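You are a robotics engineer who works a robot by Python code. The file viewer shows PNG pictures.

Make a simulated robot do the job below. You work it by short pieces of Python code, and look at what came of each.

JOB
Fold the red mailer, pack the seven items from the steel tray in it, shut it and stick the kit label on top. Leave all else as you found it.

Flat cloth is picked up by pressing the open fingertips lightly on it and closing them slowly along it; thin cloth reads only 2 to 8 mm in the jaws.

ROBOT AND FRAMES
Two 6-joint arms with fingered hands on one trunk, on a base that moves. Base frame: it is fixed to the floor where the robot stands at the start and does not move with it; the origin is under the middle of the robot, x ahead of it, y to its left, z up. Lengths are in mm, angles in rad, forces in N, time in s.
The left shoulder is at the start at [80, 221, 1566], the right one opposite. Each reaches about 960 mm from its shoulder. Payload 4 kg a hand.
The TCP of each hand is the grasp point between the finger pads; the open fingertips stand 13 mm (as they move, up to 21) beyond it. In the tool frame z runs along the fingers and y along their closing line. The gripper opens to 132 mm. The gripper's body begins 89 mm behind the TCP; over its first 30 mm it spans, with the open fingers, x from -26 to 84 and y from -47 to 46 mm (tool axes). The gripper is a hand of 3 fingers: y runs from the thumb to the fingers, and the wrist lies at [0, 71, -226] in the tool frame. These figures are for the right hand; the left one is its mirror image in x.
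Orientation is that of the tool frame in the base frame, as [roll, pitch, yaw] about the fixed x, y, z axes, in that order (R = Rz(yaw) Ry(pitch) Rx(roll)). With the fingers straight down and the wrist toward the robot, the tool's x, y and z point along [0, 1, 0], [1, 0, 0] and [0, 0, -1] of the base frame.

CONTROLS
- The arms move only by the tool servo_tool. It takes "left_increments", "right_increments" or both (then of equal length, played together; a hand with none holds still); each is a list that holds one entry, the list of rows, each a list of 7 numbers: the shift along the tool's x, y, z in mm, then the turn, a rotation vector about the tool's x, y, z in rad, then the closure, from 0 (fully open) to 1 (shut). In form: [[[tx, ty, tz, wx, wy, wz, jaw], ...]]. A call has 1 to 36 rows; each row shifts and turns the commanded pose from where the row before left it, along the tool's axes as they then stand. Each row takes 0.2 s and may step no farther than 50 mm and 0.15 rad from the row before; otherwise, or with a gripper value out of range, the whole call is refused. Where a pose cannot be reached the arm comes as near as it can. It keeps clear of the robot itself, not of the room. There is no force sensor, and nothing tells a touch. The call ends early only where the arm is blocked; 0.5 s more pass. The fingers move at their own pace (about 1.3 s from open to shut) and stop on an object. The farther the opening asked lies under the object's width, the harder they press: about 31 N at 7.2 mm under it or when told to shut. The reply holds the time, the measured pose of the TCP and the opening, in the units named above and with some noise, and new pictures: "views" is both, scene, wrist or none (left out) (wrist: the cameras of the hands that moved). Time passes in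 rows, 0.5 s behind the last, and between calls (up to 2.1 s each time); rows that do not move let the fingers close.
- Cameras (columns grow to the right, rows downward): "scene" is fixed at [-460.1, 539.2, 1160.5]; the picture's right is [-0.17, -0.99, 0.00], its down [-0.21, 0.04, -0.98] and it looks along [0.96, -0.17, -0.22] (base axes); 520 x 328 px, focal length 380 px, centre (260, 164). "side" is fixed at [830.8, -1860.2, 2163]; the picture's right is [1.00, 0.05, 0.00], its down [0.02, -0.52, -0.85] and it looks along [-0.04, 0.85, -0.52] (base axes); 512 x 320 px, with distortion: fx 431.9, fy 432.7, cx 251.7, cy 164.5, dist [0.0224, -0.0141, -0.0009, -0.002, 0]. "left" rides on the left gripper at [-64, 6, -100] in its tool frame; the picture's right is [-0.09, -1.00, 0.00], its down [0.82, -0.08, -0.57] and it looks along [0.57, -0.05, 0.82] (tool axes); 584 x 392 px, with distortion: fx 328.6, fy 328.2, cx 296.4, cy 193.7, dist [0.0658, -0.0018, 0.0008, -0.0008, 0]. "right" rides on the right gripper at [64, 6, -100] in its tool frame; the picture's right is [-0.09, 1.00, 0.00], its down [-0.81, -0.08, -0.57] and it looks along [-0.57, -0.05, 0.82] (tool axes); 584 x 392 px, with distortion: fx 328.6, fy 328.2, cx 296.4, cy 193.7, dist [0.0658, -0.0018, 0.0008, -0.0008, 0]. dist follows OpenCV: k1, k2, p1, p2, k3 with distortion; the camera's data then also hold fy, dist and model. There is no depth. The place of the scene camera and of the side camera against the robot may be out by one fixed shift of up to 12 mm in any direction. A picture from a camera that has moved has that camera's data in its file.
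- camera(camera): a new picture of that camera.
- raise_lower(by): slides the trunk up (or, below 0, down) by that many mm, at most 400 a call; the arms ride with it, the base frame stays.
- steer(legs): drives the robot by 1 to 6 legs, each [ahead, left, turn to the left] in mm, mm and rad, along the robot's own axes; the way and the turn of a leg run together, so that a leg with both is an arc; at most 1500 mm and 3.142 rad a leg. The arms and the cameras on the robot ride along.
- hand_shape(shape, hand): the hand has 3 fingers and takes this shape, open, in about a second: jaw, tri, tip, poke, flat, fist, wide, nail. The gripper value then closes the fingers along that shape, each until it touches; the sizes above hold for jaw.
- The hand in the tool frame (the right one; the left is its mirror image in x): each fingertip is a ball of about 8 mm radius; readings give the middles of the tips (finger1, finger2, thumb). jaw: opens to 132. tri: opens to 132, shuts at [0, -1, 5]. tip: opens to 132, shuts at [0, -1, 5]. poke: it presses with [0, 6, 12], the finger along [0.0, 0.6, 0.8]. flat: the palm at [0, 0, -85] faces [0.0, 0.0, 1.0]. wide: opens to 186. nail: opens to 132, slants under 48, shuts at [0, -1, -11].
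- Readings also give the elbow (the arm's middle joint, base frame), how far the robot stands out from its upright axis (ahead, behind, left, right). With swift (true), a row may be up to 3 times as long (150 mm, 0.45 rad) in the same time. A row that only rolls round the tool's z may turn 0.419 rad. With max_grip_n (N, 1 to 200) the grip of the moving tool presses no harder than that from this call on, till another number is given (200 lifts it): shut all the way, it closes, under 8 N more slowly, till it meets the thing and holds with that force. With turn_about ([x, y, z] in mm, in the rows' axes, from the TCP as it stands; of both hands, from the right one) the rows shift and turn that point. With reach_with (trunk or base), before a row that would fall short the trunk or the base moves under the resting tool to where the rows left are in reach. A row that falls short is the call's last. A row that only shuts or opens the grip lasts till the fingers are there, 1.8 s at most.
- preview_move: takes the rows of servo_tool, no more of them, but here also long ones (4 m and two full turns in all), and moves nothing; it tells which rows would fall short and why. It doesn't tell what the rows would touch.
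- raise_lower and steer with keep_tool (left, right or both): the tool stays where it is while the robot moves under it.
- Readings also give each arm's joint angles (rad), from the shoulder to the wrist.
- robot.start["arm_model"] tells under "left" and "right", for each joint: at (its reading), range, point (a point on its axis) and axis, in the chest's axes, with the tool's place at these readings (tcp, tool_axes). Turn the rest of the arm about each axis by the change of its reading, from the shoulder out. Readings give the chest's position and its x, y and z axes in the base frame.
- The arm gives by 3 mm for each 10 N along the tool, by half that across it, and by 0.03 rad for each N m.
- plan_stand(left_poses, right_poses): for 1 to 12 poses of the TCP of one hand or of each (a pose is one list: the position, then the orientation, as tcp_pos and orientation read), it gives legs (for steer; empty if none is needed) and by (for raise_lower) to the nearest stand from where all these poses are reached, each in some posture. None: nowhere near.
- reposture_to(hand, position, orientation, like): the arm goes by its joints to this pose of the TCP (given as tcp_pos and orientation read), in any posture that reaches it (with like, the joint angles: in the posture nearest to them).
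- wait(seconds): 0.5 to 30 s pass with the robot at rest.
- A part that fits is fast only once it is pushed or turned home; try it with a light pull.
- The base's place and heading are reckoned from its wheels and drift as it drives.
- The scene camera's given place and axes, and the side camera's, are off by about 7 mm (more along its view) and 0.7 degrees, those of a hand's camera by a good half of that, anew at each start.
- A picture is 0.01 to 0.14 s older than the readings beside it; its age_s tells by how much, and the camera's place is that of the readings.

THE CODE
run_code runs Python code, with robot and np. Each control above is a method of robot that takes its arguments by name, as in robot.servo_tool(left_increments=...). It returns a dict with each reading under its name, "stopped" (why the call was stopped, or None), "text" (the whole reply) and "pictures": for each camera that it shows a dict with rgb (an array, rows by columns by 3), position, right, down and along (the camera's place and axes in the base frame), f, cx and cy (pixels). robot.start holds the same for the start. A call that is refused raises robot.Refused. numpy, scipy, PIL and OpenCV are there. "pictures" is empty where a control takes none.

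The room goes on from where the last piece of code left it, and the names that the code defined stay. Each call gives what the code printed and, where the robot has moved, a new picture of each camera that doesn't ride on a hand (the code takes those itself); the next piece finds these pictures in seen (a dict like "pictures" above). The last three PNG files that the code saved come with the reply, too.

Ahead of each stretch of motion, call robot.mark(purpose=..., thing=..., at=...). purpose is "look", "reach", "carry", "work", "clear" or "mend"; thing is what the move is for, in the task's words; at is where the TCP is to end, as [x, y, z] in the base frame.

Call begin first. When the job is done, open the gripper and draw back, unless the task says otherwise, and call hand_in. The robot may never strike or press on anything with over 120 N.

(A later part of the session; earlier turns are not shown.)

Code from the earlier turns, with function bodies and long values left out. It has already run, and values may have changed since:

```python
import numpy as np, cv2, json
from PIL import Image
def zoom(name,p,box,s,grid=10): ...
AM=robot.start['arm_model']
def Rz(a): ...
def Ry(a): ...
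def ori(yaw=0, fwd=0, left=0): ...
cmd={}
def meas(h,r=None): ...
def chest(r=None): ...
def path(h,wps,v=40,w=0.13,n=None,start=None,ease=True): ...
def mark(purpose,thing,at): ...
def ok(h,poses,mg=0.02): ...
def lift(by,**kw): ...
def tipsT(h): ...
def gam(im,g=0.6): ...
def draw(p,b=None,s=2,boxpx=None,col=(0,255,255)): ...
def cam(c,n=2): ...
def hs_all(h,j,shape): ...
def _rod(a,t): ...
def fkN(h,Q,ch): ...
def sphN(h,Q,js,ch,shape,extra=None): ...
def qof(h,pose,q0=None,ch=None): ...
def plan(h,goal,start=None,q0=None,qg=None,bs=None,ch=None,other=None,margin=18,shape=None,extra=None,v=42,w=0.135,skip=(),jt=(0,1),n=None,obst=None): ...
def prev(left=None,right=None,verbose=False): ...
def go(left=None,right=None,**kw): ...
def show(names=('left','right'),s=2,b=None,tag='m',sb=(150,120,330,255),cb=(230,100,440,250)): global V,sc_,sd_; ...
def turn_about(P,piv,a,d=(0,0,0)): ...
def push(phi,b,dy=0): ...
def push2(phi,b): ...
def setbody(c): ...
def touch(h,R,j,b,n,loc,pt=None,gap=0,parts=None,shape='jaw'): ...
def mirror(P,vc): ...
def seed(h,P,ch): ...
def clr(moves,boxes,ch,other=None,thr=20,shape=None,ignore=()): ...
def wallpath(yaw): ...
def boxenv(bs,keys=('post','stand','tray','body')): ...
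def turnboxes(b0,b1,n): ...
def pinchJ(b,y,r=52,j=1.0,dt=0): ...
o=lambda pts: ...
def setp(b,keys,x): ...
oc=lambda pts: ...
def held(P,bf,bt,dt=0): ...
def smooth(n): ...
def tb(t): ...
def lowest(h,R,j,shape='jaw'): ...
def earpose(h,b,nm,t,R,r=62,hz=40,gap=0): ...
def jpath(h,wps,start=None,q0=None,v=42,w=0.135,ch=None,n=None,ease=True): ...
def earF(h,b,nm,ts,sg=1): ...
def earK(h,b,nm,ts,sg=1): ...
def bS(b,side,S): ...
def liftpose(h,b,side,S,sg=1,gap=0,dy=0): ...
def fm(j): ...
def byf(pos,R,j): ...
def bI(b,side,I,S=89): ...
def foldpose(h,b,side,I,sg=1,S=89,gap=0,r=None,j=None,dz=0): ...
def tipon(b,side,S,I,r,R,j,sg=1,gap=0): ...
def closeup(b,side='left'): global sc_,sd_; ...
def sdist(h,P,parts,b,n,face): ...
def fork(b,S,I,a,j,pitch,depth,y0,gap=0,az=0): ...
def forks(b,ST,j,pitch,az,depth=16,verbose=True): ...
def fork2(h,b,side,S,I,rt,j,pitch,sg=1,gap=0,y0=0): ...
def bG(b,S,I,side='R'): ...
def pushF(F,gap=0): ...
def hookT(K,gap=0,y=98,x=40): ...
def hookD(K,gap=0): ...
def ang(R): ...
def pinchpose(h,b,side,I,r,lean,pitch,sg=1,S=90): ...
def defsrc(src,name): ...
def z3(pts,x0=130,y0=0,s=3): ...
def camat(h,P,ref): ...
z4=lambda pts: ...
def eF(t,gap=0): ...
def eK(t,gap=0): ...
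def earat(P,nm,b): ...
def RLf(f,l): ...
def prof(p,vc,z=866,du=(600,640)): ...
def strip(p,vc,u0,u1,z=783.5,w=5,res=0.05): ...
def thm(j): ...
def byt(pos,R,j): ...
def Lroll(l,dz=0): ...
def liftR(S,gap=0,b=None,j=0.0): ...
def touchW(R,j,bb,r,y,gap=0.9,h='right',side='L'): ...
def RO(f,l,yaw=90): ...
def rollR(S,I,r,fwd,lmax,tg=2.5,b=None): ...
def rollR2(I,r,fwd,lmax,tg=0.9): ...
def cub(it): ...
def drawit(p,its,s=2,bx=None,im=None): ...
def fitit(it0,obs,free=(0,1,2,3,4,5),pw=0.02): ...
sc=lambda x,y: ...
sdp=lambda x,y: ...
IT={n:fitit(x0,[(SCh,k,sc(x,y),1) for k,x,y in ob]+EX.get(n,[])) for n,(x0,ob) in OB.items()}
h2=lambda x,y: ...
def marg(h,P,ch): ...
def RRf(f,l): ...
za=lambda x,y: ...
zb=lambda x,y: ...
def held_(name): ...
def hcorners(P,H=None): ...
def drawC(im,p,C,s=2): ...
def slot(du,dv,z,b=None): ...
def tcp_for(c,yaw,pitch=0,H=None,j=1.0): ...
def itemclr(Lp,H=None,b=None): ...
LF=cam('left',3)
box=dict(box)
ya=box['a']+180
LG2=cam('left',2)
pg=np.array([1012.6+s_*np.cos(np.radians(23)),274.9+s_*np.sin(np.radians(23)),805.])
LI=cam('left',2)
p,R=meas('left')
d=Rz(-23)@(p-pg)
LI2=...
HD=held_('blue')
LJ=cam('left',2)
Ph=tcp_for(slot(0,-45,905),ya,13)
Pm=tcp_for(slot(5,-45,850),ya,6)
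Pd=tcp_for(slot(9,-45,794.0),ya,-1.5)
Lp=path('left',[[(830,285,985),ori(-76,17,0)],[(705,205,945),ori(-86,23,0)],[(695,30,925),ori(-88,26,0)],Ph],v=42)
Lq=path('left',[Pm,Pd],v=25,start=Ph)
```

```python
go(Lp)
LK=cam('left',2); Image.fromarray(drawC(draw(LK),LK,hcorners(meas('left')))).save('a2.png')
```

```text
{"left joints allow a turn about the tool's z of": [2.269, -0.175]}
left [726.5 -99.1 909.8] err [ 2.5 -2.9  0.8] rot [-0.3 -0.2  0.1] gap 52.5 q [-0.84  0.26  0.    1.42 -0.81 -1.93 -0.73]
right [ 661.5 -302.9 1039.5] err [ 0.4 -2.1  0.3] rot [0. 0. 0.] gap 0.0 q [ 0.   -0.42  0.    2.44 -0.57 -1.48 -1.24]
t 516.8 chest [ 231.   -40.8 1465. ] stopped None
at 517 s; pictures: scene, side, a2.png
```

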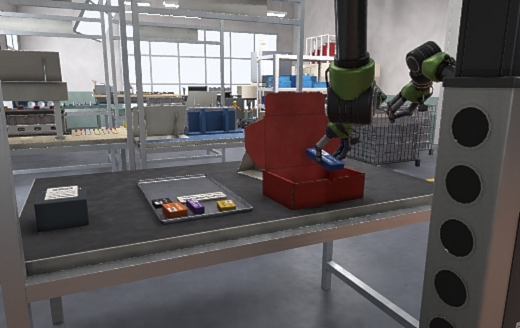

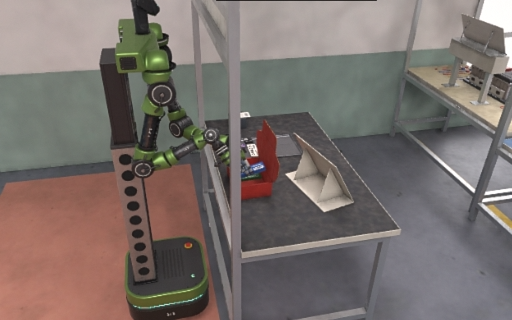

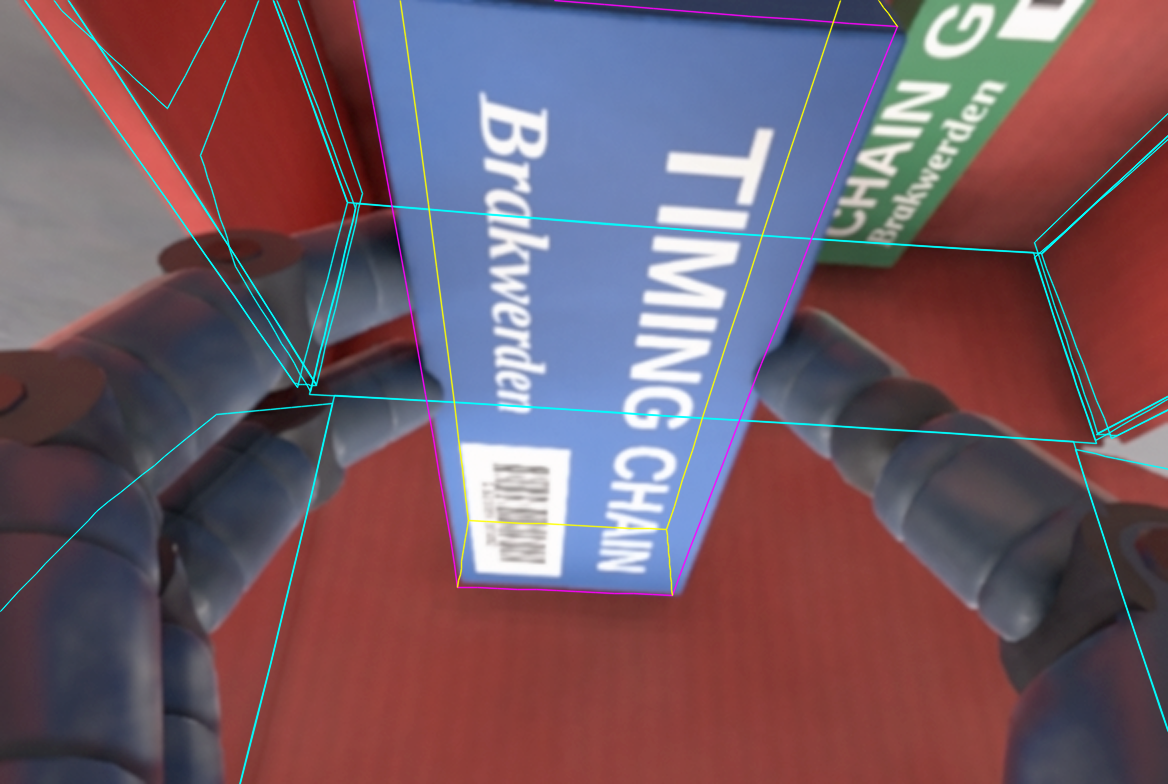

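```python
Pm=tcp_for(slot(4,-44,850),ya,6); Pd=tcp_for(slot(8,-44,794.3),ya,-1.0)
go(path('left',[Pm,Pd],v=25))
mark('clear','blue item (timing chain)',Pd[0]+[0,0,100])
go([[Pd[0],Pd[1],0.49]]*2)
LL_=cam('left',2); Image.fromarray(drawC(draw(LL_),LL_,hcorners(meas('left')))).save('a2.png')
PL={'green':np.r_[slot(0.5,49,0)[:2],ya,IT['green'][3:6],783.5],'blue':np.r_[slot(8,-44,0)[:2],ya,IT['blue'][3:6],783.5]}
Ph=[np.array([838,305,875.]),ori(-179,0,0),0.42]
Lp=path('left',[[cmd['left'][0]+[-2,2,45],ori(-88,16,0),0.49],[(722,-85,905),ori(-88,25,0),0.49],[(705,80,925),ori(-110,20,0),0.49],[(745,250,915),ori(-150,8,0),0.45],Ph],v=45)
print(len(Lp),prev(Lp),ok('left',Lp)); clr({'left':Lp[2:]},[box],chest(),thr=40)
```

```text
{"left joints allow a turn about the tool's z of": [2.094, -3.84]}
left [735.3 -95.3 804.8] err [ 1.8 -0.5  2. ] rot [-0.3 -0.2  0.3] gap 53.0 q [-0.75  0.44  0.    0.91 -0.62 -1.72 -0.69]
right [ 661.3 -302.7 1039.6] err [ 0.1 -1.9  0.4] rot [ 0.  -0.1 -0. ] gap 0.0 q [ 0.   -0.42  0.    2.44 -0.57 -1.48 -1.24]
t 518.8 chest [ 231.   -41.2 1465.1] stopped None
{"left joints allow a turn about the tool's z of": [2.094, -3.84]}
left [735.4 -96.3 804.6] err [ 2.  -1.5  1.8] rot [-0.  -0.2  0.2] gap 67.3 q [-0.75  0.44  0.    0.9  -0.62 -1.72 -0.69]
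right [ 661.5 -303.  1039.5] err [ 0.3 -2.2  0.3] rot [ 0.1  0.  -0. ] gap 0.0 q [ 0.   -0.42  0.    2.44 -0.57 -1.48 -1.24]
t 520.2 chest [ 230.6  -41.5 1465.7] stopped None
left hand would fall short: row 16, 17, 18, 19 (row 16: joint 6 at its end (1 is at the shoulder); short by 3.0 mm and 0.017 rad; another posture of the arm reaches the last pose; with reach_with the robot looks for a place from which the rows are in reach)
19 False False
r.elbow-body 29@16 | l.f1tip-tray 37@16 | l.f2tip-tray 37@16 | l.thtip-tray 37@16
{'left': ('miss 130.2 margin 0.00', [0.26, 0.28, 0.0, 1.36, 0.19, -0.97, -3.0])}
at 520 s; pictures: scene, side, a2.png
```

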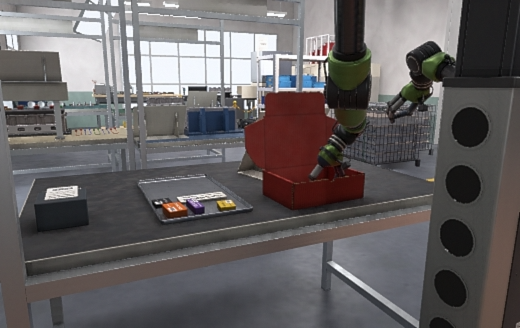

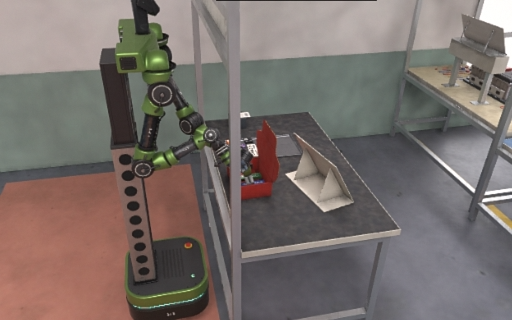

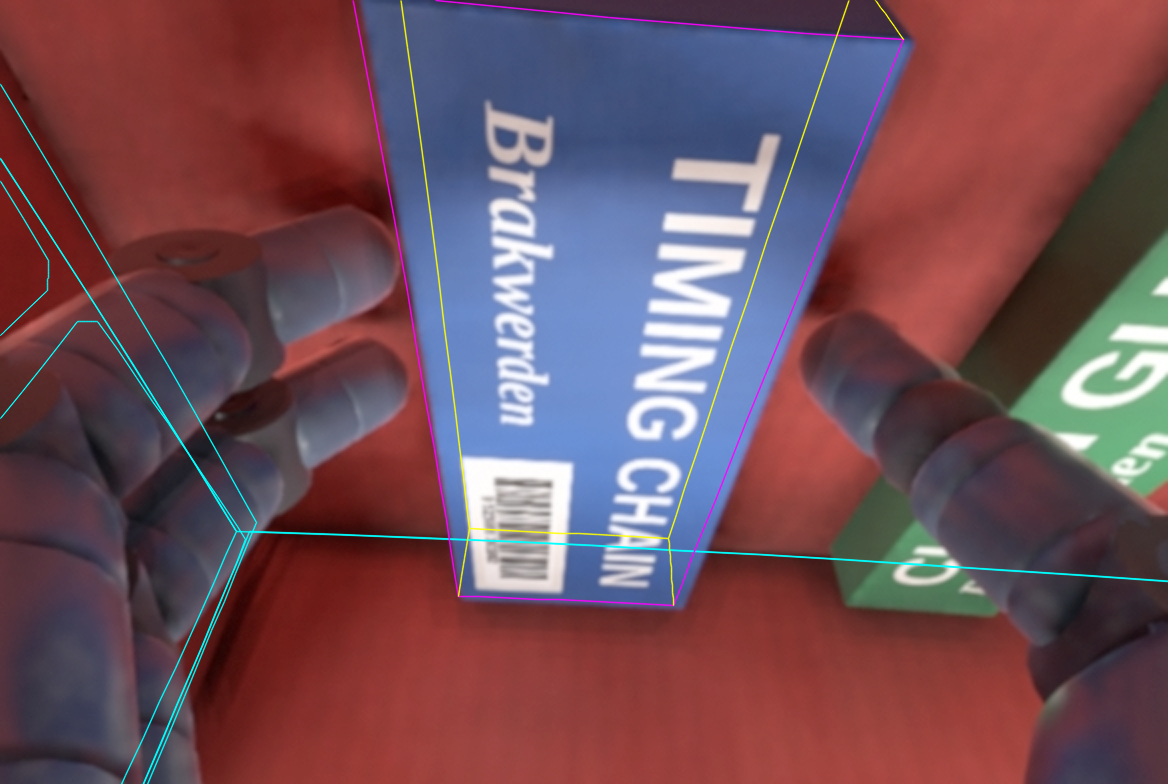

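```python
print(np.array(AM['left']['range']).round(2))
for yaw in (-180,-176,-172,-168,0,5):
    out=[]
    for lf_ in (-10,-5,0,5,10):
        e,m,q=marg('left',[np.array([838,299,800.]),ori(yaw,0,lf_)],chest()); out.append('%d: %.0f/%.2f q %s'%(lf_,e,m,q[4:].round(2)))
    print(yaw,out)
Image.fromarray(drawit(cam('scene',4),IT,8,(130,165,260,230))).save('a1.png')
Image.fromarray(drawit(cam('side',4),IT,10,(220,125,300,170))).save('a2.png')
```

```text
[[-1.87  1.87]
 [-1.15  2.16]
 [ 0.    0.  ]
 [ 0.03  2.57]
 [-2.86  2.86]
 [-2.01  2.01]
 [-3.    3.  ]]
-180 ['-10: 0/0.36 q [ 0.48 -0.79  2.64]', '-5: 0/0.30 q [ 0.36 -0.77  2.7 ]', '0: 0/0.23 q [ 0.24 -0.74  2.77]', '5: 0/0.16 q [ 0.1  -0.71  2.85]', '10: 0/0.07 q [-0.04 -0.69  2.93]']
-176 ['-10: 0/0.25 q [ 0.42 -0.78  2.75]', '-5: 0/0.19 q [ 0.29 -0.75  2.81]', '0: 0/0.12 q [ 0.16 -0.72  2.89]', '5: 0/0.04 q [ 0.03 -0.7   2.97]', '10: 15/0.00 q [-0.12 -0.68  3.  ]']
-172 ['-10: 0/0.14 q [ 0.35 -0.76  2.86]', '-5: 0/0.07 q [ 0.22 -0.74  2.93]', '0: 1/0.00 q [ 0.09 -0.71  3.  ]', '5: 26/0.00 q [-0.05 -0.7   3.  ]', '10: 31/0.00 q [-0.2  -0.68 -3.  ]']
-168 ['-10: 0/0.03 q [ 0.28 -0.75  2.97]', '-5: 14/0.00 q [ 0.15 -0.73  3.  ]', '0: 37/0.00 q [ 0.01 -0.71  3.  ]', '5: 21/0.00 q [-0.13 -0.7  -3.  ]', '10: 0/0.02 q [-0.28 -0.68 -2.98]']
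0 ['-10: 45/0.11 q [-0.03 -1.9  -0.31]', '-5: 38/0.09 q [-0.08 -1.91 -0.25]', '0: 35/0.11 q [-0.12 -1.89 -0.19]', '5: 32/0.11 q [-0.17 -1.89 -0.13]', '10: 30/0.12 q [-0.22 -1.89 -0.07]']
5 ['-10: 44/0.06 q [ 0.01 -1.94 -0.24]', '-5: 40/0.10 q [-0.03 -1.91 -0.18]', '0: 35/0.10 q [-0.07 -1.91 -0.11]', '5: 32/0.11 q [-0.12 -1.9  -0.05]', '10: 31/0.11 q [-0.17 -1.89  0.01]']
at 520 s; pictures: a1.png, a2.png
```

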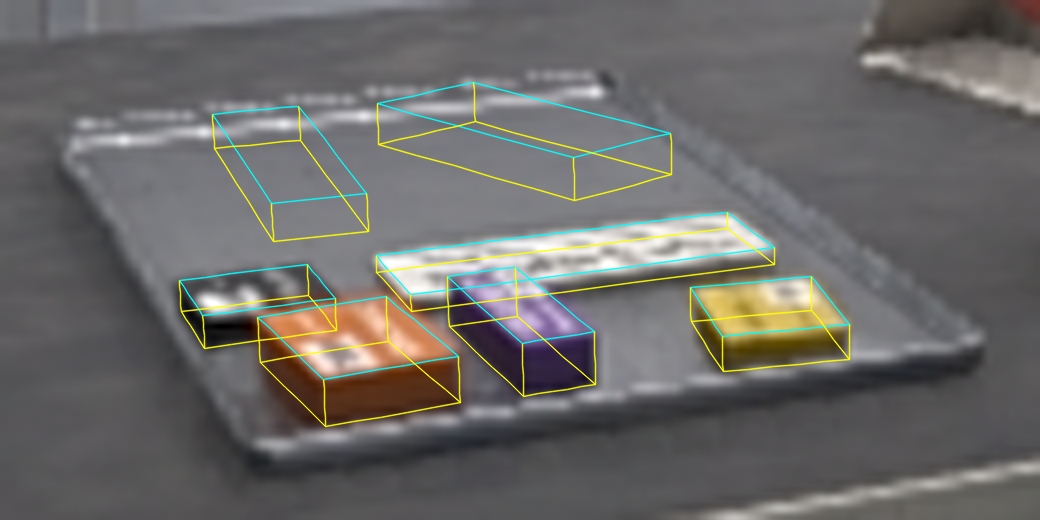

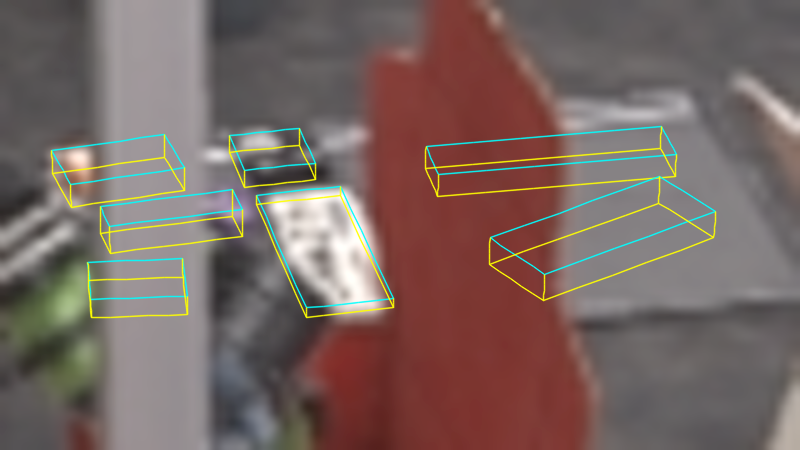

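```python
Ph=[np.array([843,299,880.]),ori(1,0,0),0.42]
e,m,q=marg('left',Ph,chest()); print(e,m,q.round(2))
Lp=path('left',[[cmd['left'][0]+[-2,2,45],ori(-88,16,0),0.49],[(722,-85,905),ori(-88,25,0),0.49],[(705,80,925),ori(-72,20,0),0.49],[(745,255,915),ori(-30,10,0),0.45],Ph],v=45)
g=prev(Lp) and ok('left',Lp); print(len(Lp),g); clr({'left':Lp[2:]},[box],chest(),thr=40)
```

```text
0.005351534962524161 0.07287056118898239 [ 0.19  0.86  0.    0.38 -0.12 -1.93 -0.18]
left hand would fall short: row 9, 10, 11, 12, 13, 14, 15, 16, 17, 18, 19, 20 (row 9: joint 5 at its end (1 is at the shoulder); short by 9.0 mm and 0.035 rad; another posture of the arm reaches the last pose; with reach_with the robot looks for a place from which the rows are in reach)
20 False
r.elbow-body 29@17
{'left': ('miss 63.4 margin 0.00', [0.19, 0.86, 0.0, 0.39, -0.12, -1.93, -0.18])}
at 520 s; pictures: scene, side
```

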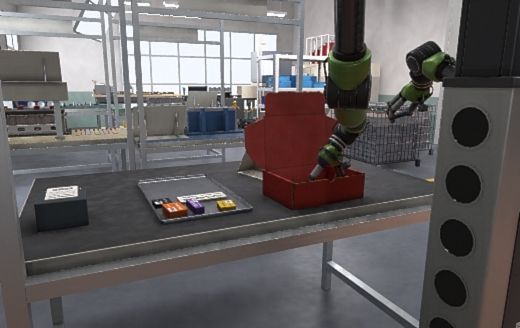

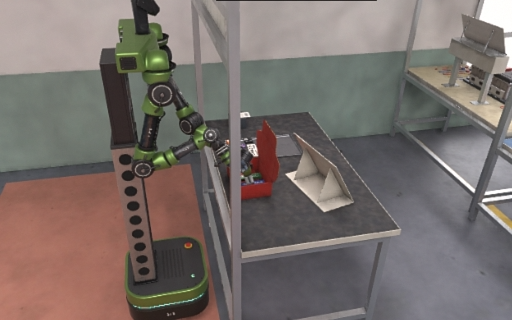

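```python
def minpitch(h,p,yaw,ch,mm=0.05,lf_=0):
    for pt in range(-6,60,2):
        e,m,q=marg(h,[np.array(p,float),ori(yaw,pt,lf_)],ch)
        if e<0.5 and m>mm: return pt
for p in [(705,80,915),(720,200,900),(750,270,885),(800,299,880),(843,299,870)]:
    print(p,[(y_,minpitch('left',p,y_,chest())) for y_ in (-88,-70,-50,-30,0)])
```

```text
(705, 80, 915) [(-88, 8), (-70, 22), (-50, 32), (-30, 36), (0, 34)]
(720, 200, 900) [(-88, -6), (-70, 6), (-50, 20), (-30, 28), (0, 32)]
(750, 270, 885) [(-88, -6), (-70, -6), (-50, 8), (-30, 20), (0, 28)]
(800, 299, 880) [(-88, -6), (-70, -6), (-50, -6), (-30, 14), (0, 24)]
(843, 299, 870) [(-88, -6), (-70, -6), (-50, -6), (-30, -2), (0, 2)]
at 520 s; pictures: none, as the robot has not moved
```

```python
Ph=[np.array([845,299,877.]),ori(-3,1,0),0.42]
Lp=path('left',[[cmd['left'][0]+[-2,2,45],ori(-88,16,0),0.49],[(722,-85,905),ori(-88,25,0),0.49],[(710,70,915),ori(-84,18,0),0.49],[(735,225,900),ori(-68,12,0),0.47],[(800,290,882),ori(-42,12,0),0.44],Ph],v=45)
g=prev(Lp) and ok('left',Lp); print(len(Lp),g); clr({'left':Lp[2:]},[box],chest(),thr=40)
if g:
    mark('reach','white item (gaskets)',(843,299,800))
    go(Lp); LM=cam('left',3); Image.fromarray(drawit(LM,{k:IT[k] for k in ('white','black','purple','orange','yellow')},2)).save('a1.png')
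```

```text
22 False
r.elbow-body 29@19 | l.f1tip-SR 36@6 | l.f1tip-sR 36@6 | l.thtip-tray 36@15 | l.f1tip-IR 39@5
{'left': ('miss 0.0 margin 0.01', [0.18, 0.83, 0.0, 0.43, -0.16, -1.93, -0.24])}
at 520 s; pictures: scene, side
```

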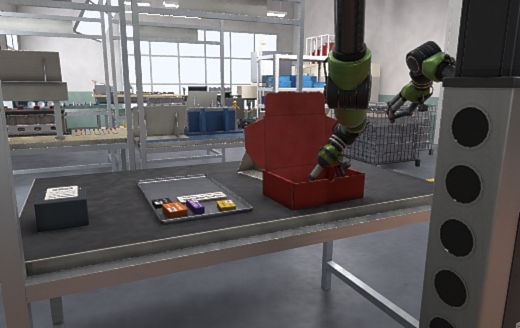

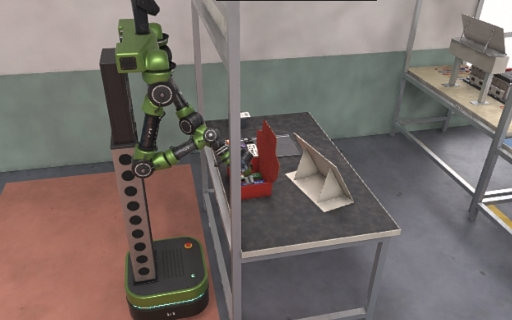

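```python
Ph=[np.array([845,299,873.]),ori(-3,1,0),0.42]
Lp=path('left',[[cmd['left'][0]+[-2,2,45],ori(-88,16,0),0.49],[(722,-85,905),ori(-88,25,0),0.49],[(710,70,915),ori(-84,18,0),0.49],[(735,225,895),ori(-70,10,0),0.47],[(815,292,868),ori(-42,8,0),0.44],Ph],v=45)
g=prev(Lp) and ok('left',Lp); print(len(Lp),g); clr({'left':Lp[2:]},[box],chest(),thr=30)
if g:
    mark('reach','white item (gaskets)',(843,299,800))
    go(Lp); LM=cam('left',3); Image.fromarray(drawit(LM,{k:IT[k] for k in ('white','black','purple','orange','yellow')},2)).save('a1.png')
```

```text
22 True
l.thtip-tray 25@13 | r.elbow-body 29@19
{'left': ('miss 0.0 margin 0.06', [0.18, 0.86, 0.0, 0.37, -0.16, -1.89, -0.24])}
{"left joints allow a turn about the tool's z of": [2.793, -3.316]}
left [845.7 300.2 873.7] err [0.7 1.2 0.7] rot [ 0.  -0.1 -0.3] gap 75.8 q [ 0.18  0.79  0.    0.51 -0.16 -1.96 -0.25]
right [ 661.3 -301.6 1040.7] err [ 0.1 -0.8  1.5] rot [ 0.1 -0.1 -0. ] gap 0.0 q [ 0.   -0.42  0.    2.45 -0.57 -1.48 -1.24]
t 525.8 chest [ 232.   -39.1 1465. ] stopped None
at 526 s; pictures: scene, side, a1.png
```

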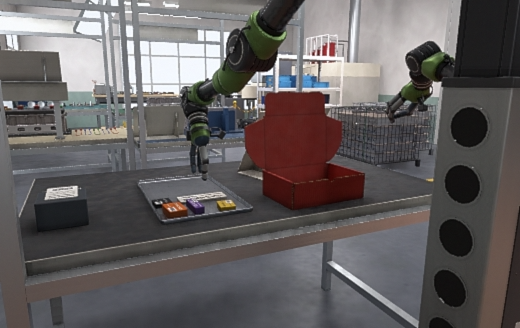

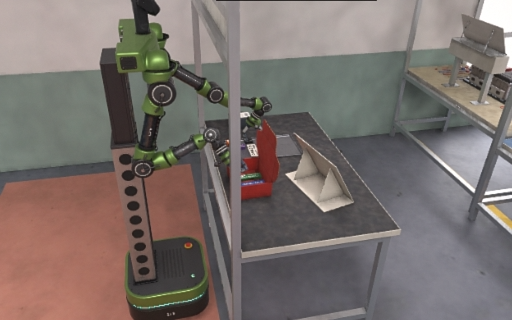

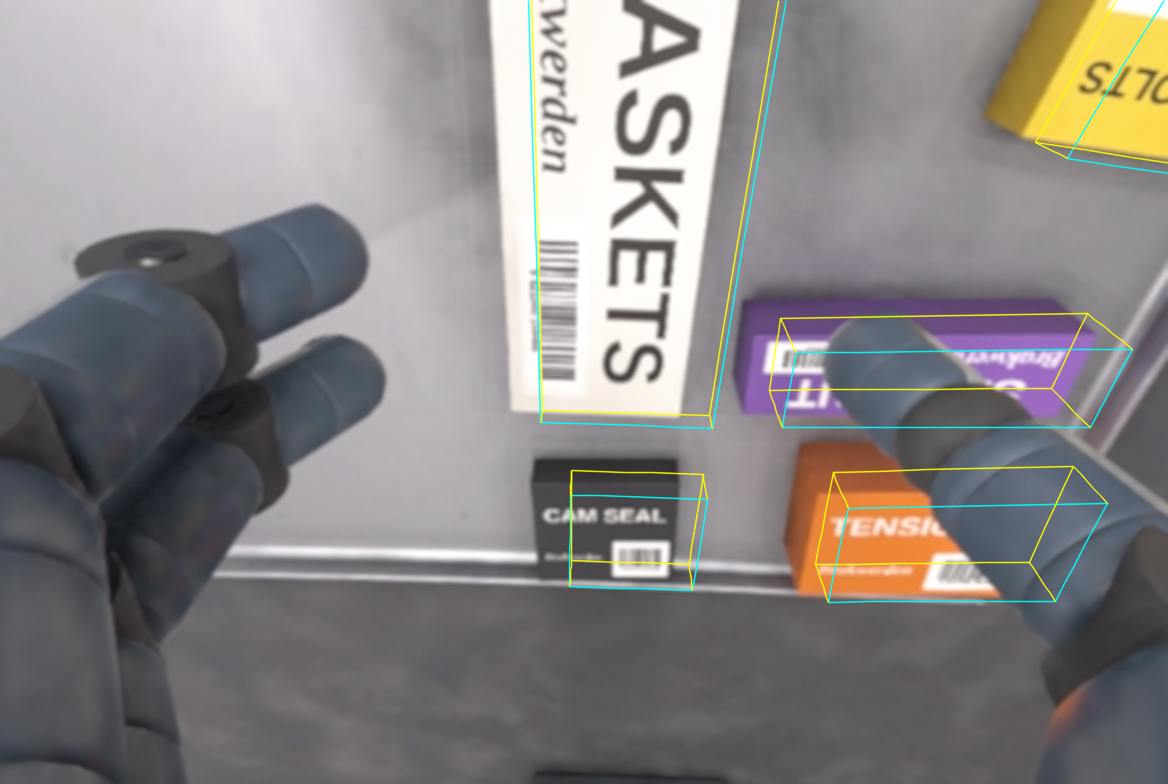

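```python
Image.fromarray(gam(zoom(None,LM,(240,130,584,320),4,10),0.7)).save('a1.png')
Image.fromarray(gam(zoom(None,LF,(490,150,584,250),8,10),1.2)).save('a2.png')
S2=cam('scene',6); Image.fromarray(gam(zoom(None,S2,(145,185,245,225),12,10),0.8)).save('a3.png')
```

```text
at 526 s; pictures: a1.png, a2.png, a3.png
```

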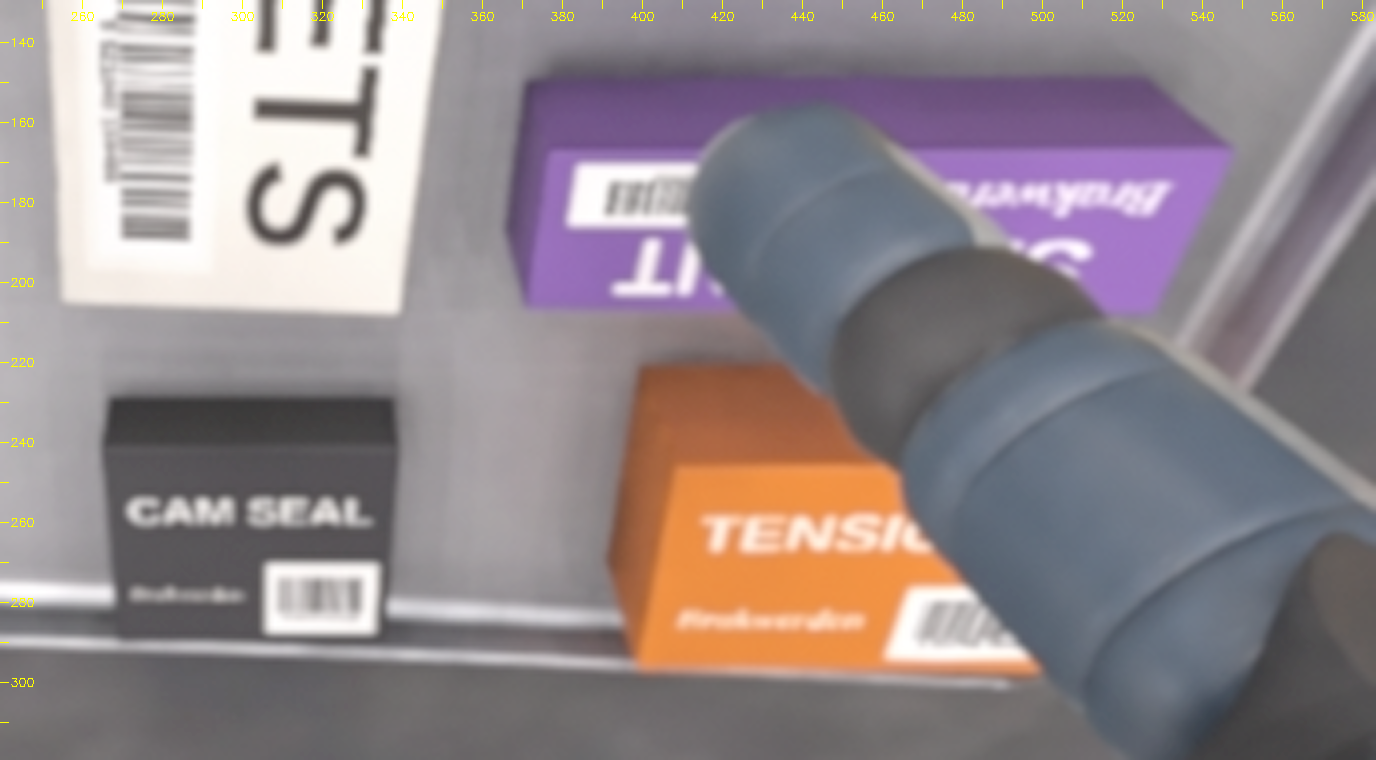

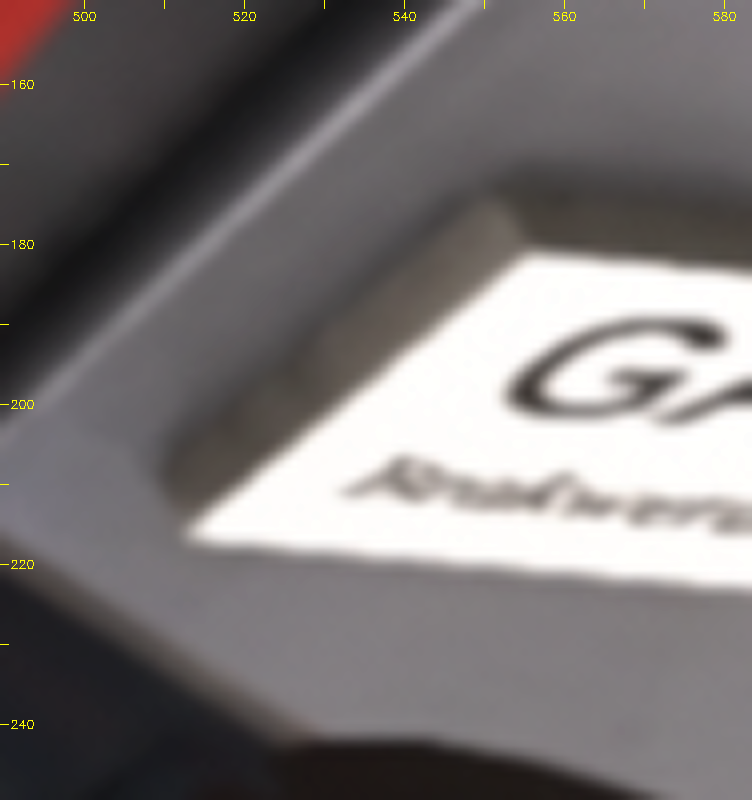

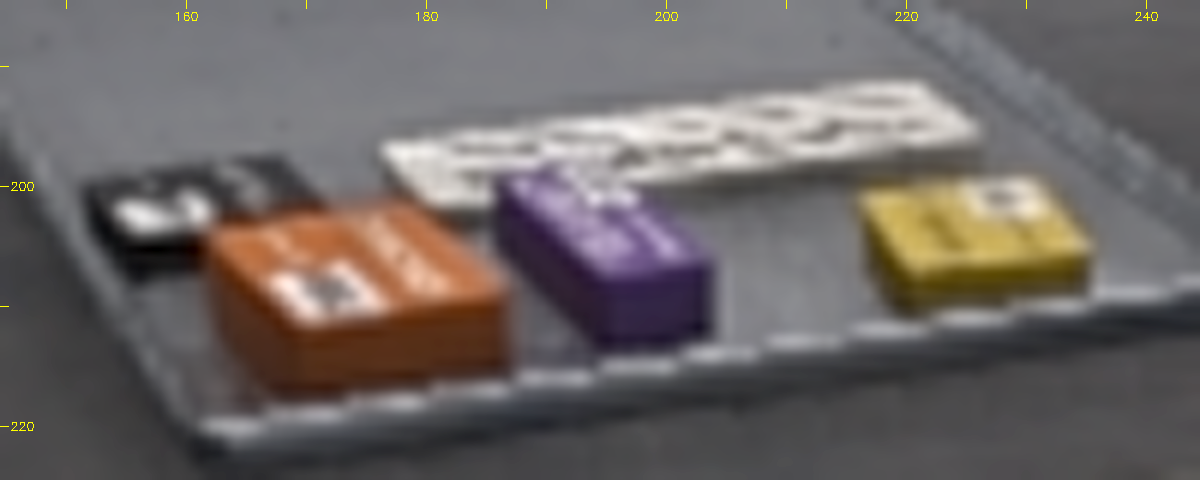

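```python
zm=lambda x,y:np.array([x/4-.5+240,y/4-.5+130]); zf=lambda x,y:np.array([x/8-.5+490,y/8-.5+150]); zs=lambda x,y:np.array([x/12-.5+145,y/12-.5+185])
IT['white']=fitit(IT['white'],[(LM,3,zm(63,302),1),(LM,0,zm(399,314),1),(LM,(2,3),h2(490,0),1),(LM,(0,1),h2(739,0),1),(LF,2,zf(186,537),.7),(LF,1,zf(530,254),.7),(LF,5,zf(492,185),.7),(LF,6,zf(162,470),.5),(LF,(2,3),zf(752,592),.7),(S2,3,zs(380,143),.5),(S2,2,zs(918,80),.5),(S2,1,zs(982,130),.5)],free=range(7))
IT['purple']=fitit(IT['purple'],[(LM,2,zm(550,150),1),(LM,3,zm(526,307),1),(LM,1,zm(1232,148),1),(LM,0,zm(1150,314),1),(LM,6,zm(527,80),1),(LM,7,zm(505,232),1),(LM,5,zm(1147,77),1),(S2,0,zs(602,272),.5),(S2,1,zs(713,260),.5),(S2,3,zs(495,175),.5)],free=range(7))
IT['black']=fitit(IT['black'],[(LM,2,zm(103,445),1),(LM,1,zm(398,447),1),(LM,6,zm(110,398),1),(LM,5,zm(393,398),1),(LM,3,zm(117,640),.7),(LM,(0,1),zm(386,605),1),(S2,3,zs(82,178),.5),(S2,2,zs(280,156),.5)],free=range(7))
IT['orange']=fitit(IT['orange'],[(LM,2,zm(677,466),1),(LM,3,zm(638,669),1),(LM,6,zm(640,367),1),(LM,7,zm(607,560),1),(LM,(1,2),zm(895,464),1),(LM,(0,3),zm(1040,675),1),(S2,3,zs(205,232),.5),(S2,2,zs(410,202),.5),(S2,1,zs(510,290),.5),(S2,0,zs(290,325),.5)],free=range(7))
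IT['yellow']=fitit(IT['yellow'],[(LM,3,h2(1022,137),1),(LM,7,h2(986,117),1),(LM,(2,3),h2(1097,0),1),(LM,(6,7),h2(1041,0),1),(LM,(0,3),h2(1168,161),1),(S2,3,zs(858,185),.5),(S2,2,zs(1040,175),.5),(S2,1,zs(1093,250),.5),(S2,0,zs(905,272),.5)],free=range(6+1))
near={k:IT[k] for k in ('white','black','purple','orange','yellow')}
Image.fromarray(drawit(LM,near,2)).save('a1.png'); Image.fromarray(drawit(S2,near,12,(145,185,245,225))).save('a3.png')
```

```text
[847.7 296.3  -0.2  54.7 147.2   9.6 784.2] rms 0.18
[759.1 344.    2.2  89.7  27.8  20.5 784.1] rms 0.16
[842.6 423.8   2.3  51.3  51.5  12.6 783.6] rms 0.13
[735.6 409.4   4.2  76.4  50.3  25.2 783.6] rms 0.23
[719.6 260.1  -7.6  62.9  46.   18.4 785.1] rms 0.35
at 526 s; pictures: a1.png, a3.png
```

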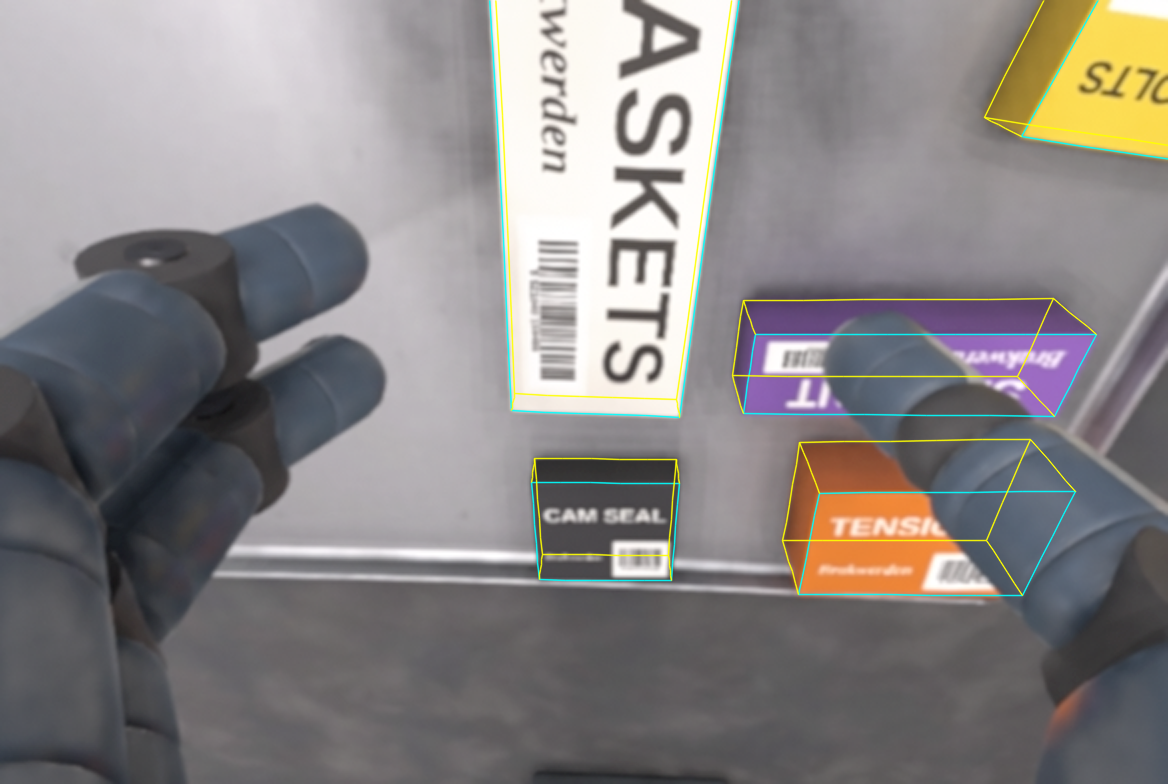

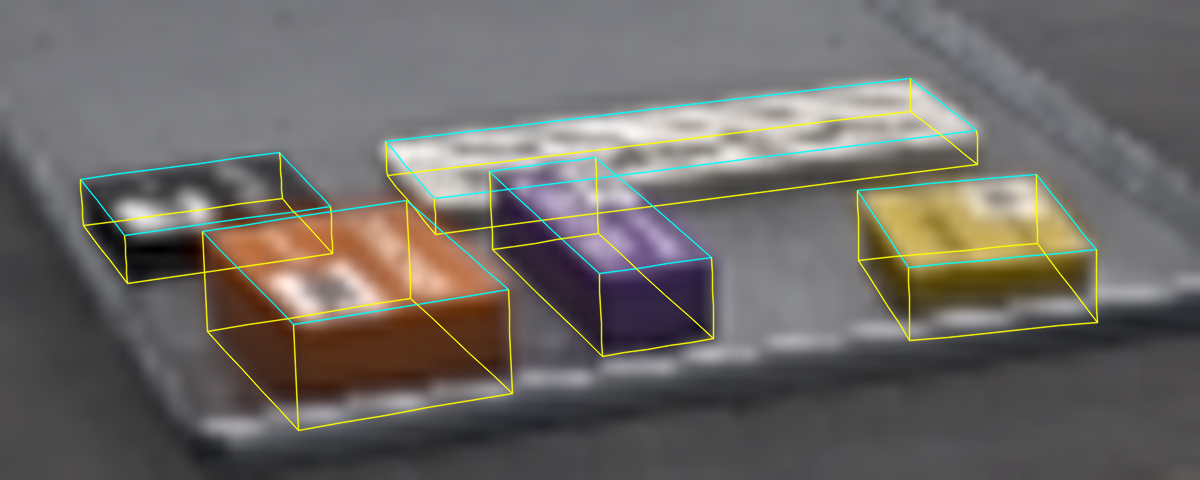

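```python
lift(-76)
print(tipsT('left').round(1))
LN=cam('left',2); Image.fromarray(drawit(LN,near,2)).save('a1.png')
z_=np.mean([tipsT('left')[:,2].mean(),meas('left')[0][2]-4.8])
if 790<z_<794.2:
    go([[cmd['left'][0],cmd['left'][1],1.0]]*4,max_grip_n=14,force=True); print(tipsT('left').round(1))
    LN2=cam('left',2); Image.fromarray(drawit(LN2,near,2)).save('a2.png')
```

```text
left [847.  299.3 799.5] err [0. 0. 0.] rot [0. 0. 0.] gap 75.6 q [ 0.18  0.8   0.    0.5  -0.16 -1.96 -0.25]
right [ 660.8 -301.2  964.6] err [0. 0. 0.] rot [0. 0. 0.] gap 0.0 q [ 0.   -0.42  0.    2.45 -0.57 -1.48 -1.24]
t 527.1 chest [ 231.4  -38.9 1390.7] stopped None
[[892.7 285.  795.4]
 [893.7 308.5 795.4]
 [800.4 302.1 794.3]]
at 527 s; pictures: scene, side, a1.png
```

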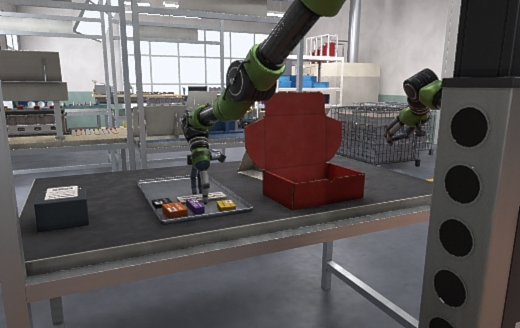

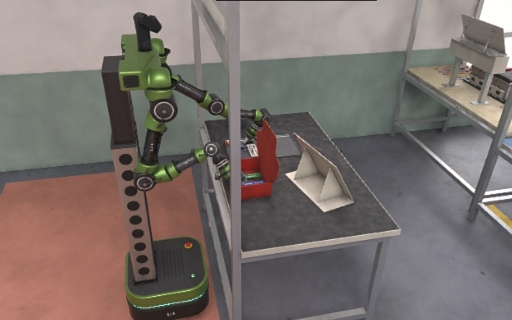

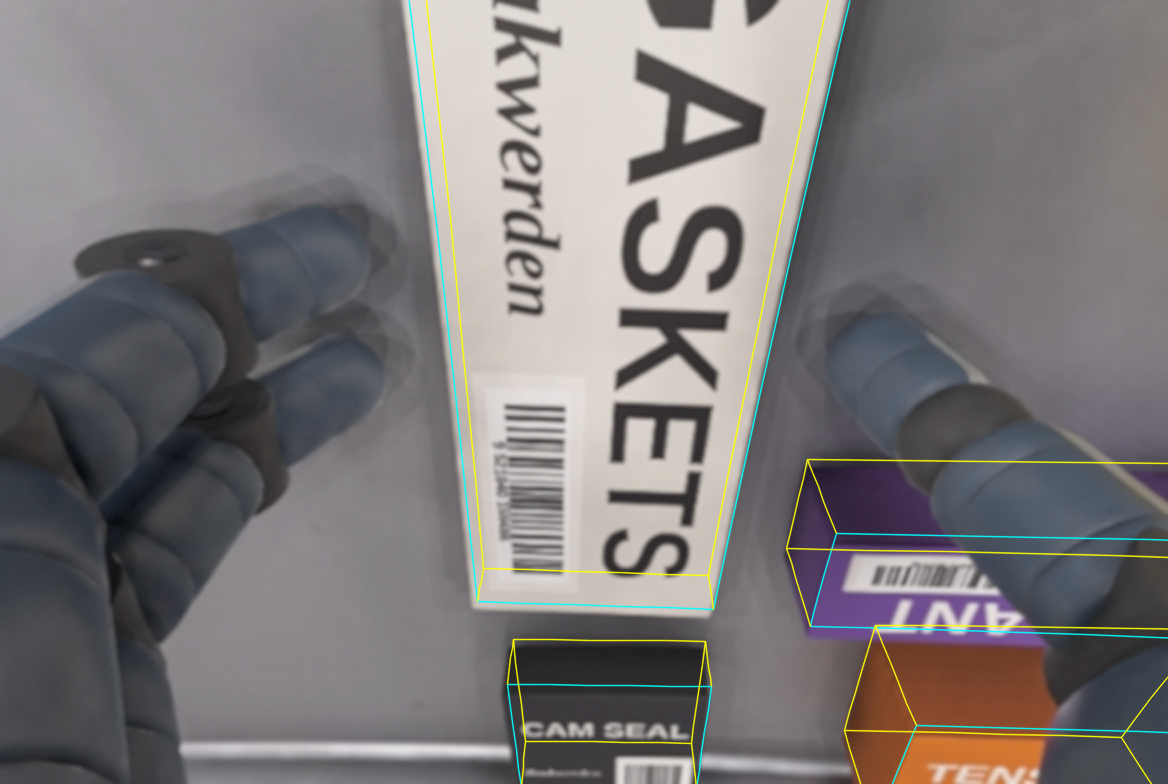

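```python
p,R,_=cmd['left']; p=p+[0,0,-2.0]
go([[p,R,0.5]]+[[p,R,1.0]]*4,max_grip_n=14,force=True); print(tipsT('left').round(1))
LN2=cam('left',2); Image.fromarray(drawit(LN2,near,2)).save('a2.png')
```

```text
{"left joints allow a turn about the tool's z of": [2.793, -3.316]}
left [846.5 298.4 797.9] err [-0.6 -0.9  0.4] rot [0.  0.3 0.2] gap 50.2 q [ 0.18  0.8   0.    0.48 -0.16 -1.95 -0.25]
right [ 661.1 -301.1  965.9] err [0.2 0.1 1.3] rot [ 0.1 -0.   0. ] gap 0.0 q [ 0.   -0.42  0.    2.44 -0.57 -1.47 -1.24]
t 528.8 chest [ 231.7  -39.6 1390.7] stopped None
[[879.9 284.4 793.4]
 [879.7 309.1 793. ]
 [813.1 299.7 793.6]]
at 529 s; pictures: scene, side, a2.png
```

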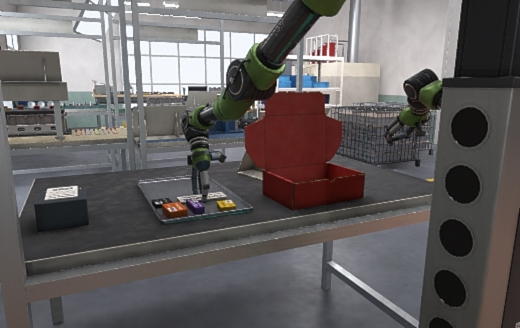

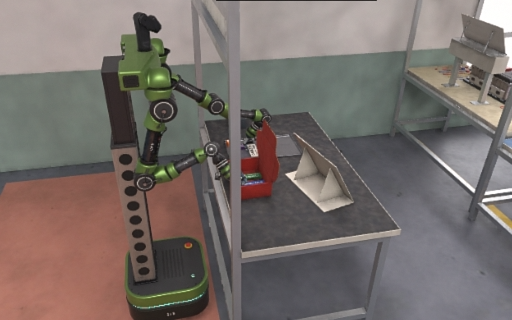

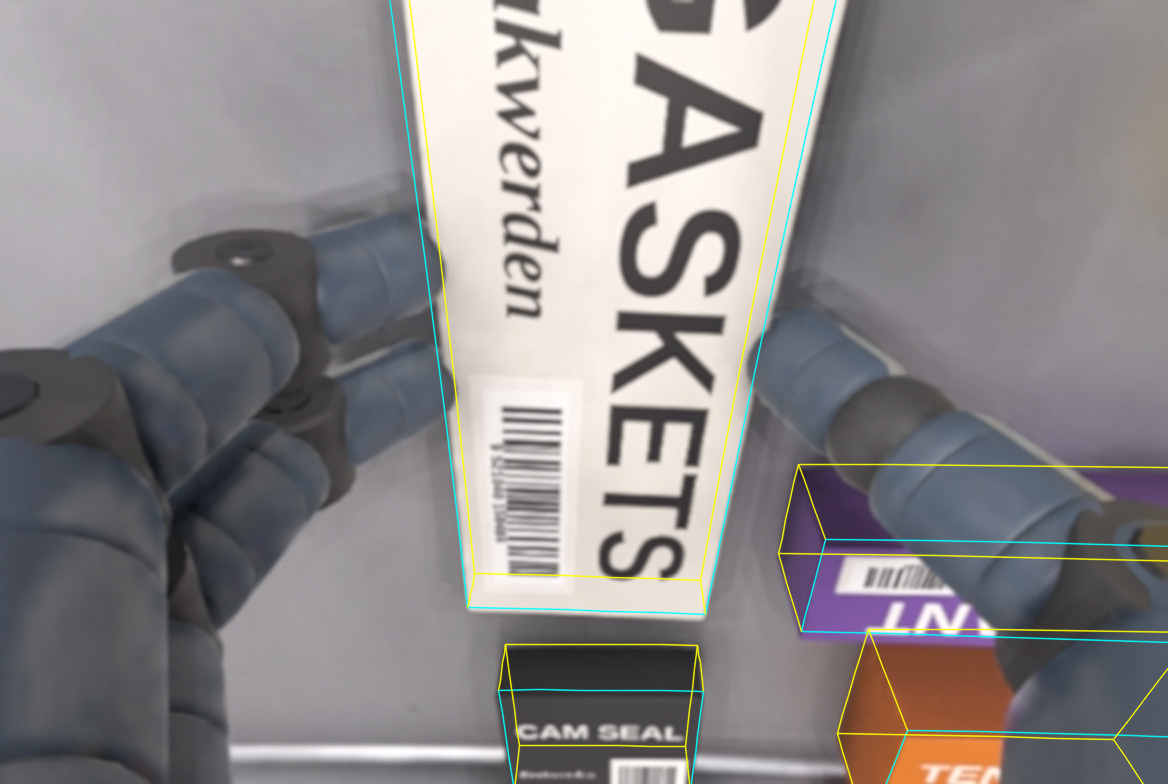

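```python
it=IT['white']; IT['whiteR']=np.array([it[0]-0.8,it[1],it[2]+90,it[4],it[3],it[5],it[6]])
HD=held_('whiteR'); print(HD['c'].round(1),HD['R'].round(2))
mark('carry','white item (gaskets) into the mailer',(750,-97,820))
lift(80)
LO_=cam('left',2); Image.fromarray(drawC(drawit(LO_,near,2),LO_,hcorners(meas('left')))).save('a2.png')
```

```text
[-2.1  0.4  8.9] [[ 1.   -0.05  0.  ]
 [-0.05 -1.    0.01]
 [ 0.   -0.01 -1.  ]]
left [845.  297.5 874.2] err [0. 0. 0.] rot [0. 0. 0.] gap 49.7 q [ 0.18  0.8   0.    0.49 -0.16 -1.95 -0.25]
right [ 660.6 -301.5 1042.9] err [0. 0. 0.] rot [0. 0. 0.] gap 0.0 q [-0.   -0.42  0.    2.44 -0.57 -1.48 -1.23]
t 530.3 chest [ 231.6  -38.9 1469.9] stopped None
at 530 s; pictures: scene, side, a2.png
```

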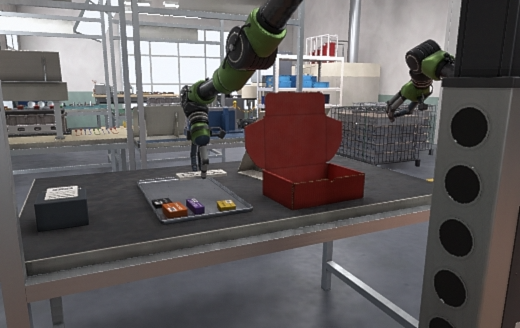

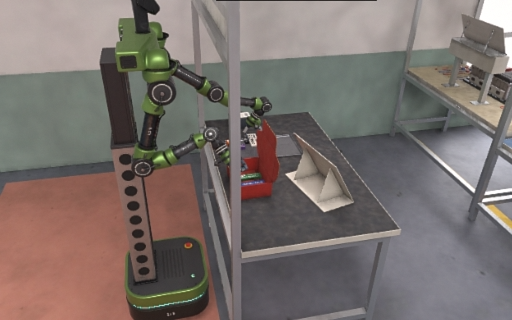

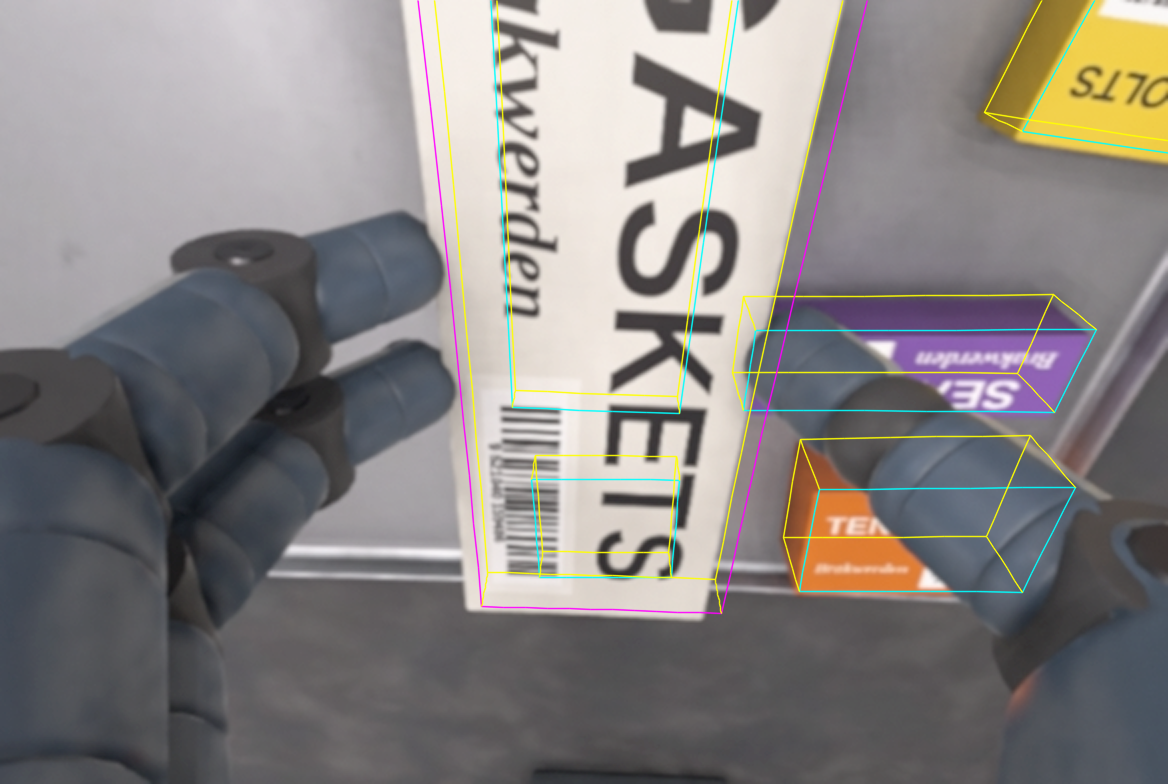

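```python
b_=PL['blue'].copy(); PL['blue']=fitit(b_,[(LL_,0,h2(912,40),1),(LL_,3,h2(684,608),1),(LL_,2,h2(461,599),1),(LL_,(1,2),h2(362,0),1)],free=(0,1,2,5))
g_=PL['green'].copy(); PL['green']=fitit(g_,[(LL_,2,h2(846,606),1),(LL_,3,h2(998,616),1),(LL_,(1,2),h2(1168,230),1),(LL_,(5,6),h2(1168,75),1),(LL_,6,h2(832,549),.5),(LK,3,h2(892,266),1),(LK,(0,3),h2(1092,0),1),(LG2,2,h2(489,642),1),(LG2,3,h2(643,648),1),(LG2,(1,2),h2(456,0),1),(LG2,(0,3),h2(836,0),1)],free=(0,1,2,5))
print(box['c'], [minpitch('left',(750,-97,z),-88,chest()) for z in (818,850,890)])
bl=PL['blue']; cz=bl[6]+bl[5]+4.8
Pd=tcp_for((bl[0]-1,bl[1],cz+1.2),bl[2],1.5); Pm=tcp_for((bl[0]-3,bl[1],852),ya,10); Ph=tcp_for((bl[0]-12,bl[1]+10,902),ya,19)
print(Pd[0].round(1),ang(Pd[1]),ang(Ph[1]))
Lp=path('left',[[(815,296,872),ori(-42,8,0)],[(722,240,900),ori(-72,10,0)],[(708,80,915),ori(-86,16,0)],Ph],v=42); Lq=path('left',[Pm,Pd],v=25,start=Ph)
print(len(Lp)); itemclr(Lp); itemclr(Lq)
clr({'left':[[p,R,0.6] for p,R,j in Lp+Lq]+[[Pd[0],Pd[1],0.5]]},[box],chest(),thr=20); print(prev(Lp+Lq),ok('left',Lp+Lq))
```

```text
[753.3 -96.4   2.5 139.5  55.8  22.6 783.5] rms 1.01
[741.   -2.8   1.9 159.7  39.   18.4 783.5] rms 1.03
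[741.5 -52.6 782. ] [-4, -6, 0]
[754.2 -95.9 821.1] [-90.5   1.5  -0.7] [-91.1  19.   -0.1]
19
item: {'F': (13, 15), 'FR': (18, 13), 'L': (28, 18), 'SR': (18, 13), 'sR': (19, 13), 'IR': (19, 14)}
item: {'base': (23, 4), 'F': (27, 0), 'K': (10, 4), 'L': (16, 2)}
l.f2-sL 14@24 | l.f2-IL 14@24 | l.f1-sL 15@24 | l.f1-IL 15@24
{'left': ('miss 0.0 margin 0.06', [-0.67, 0.61, 0.0, 0.65, -0.54, -1.69, -0.85])}
True True
at 530 s; pictures: scene, side
```

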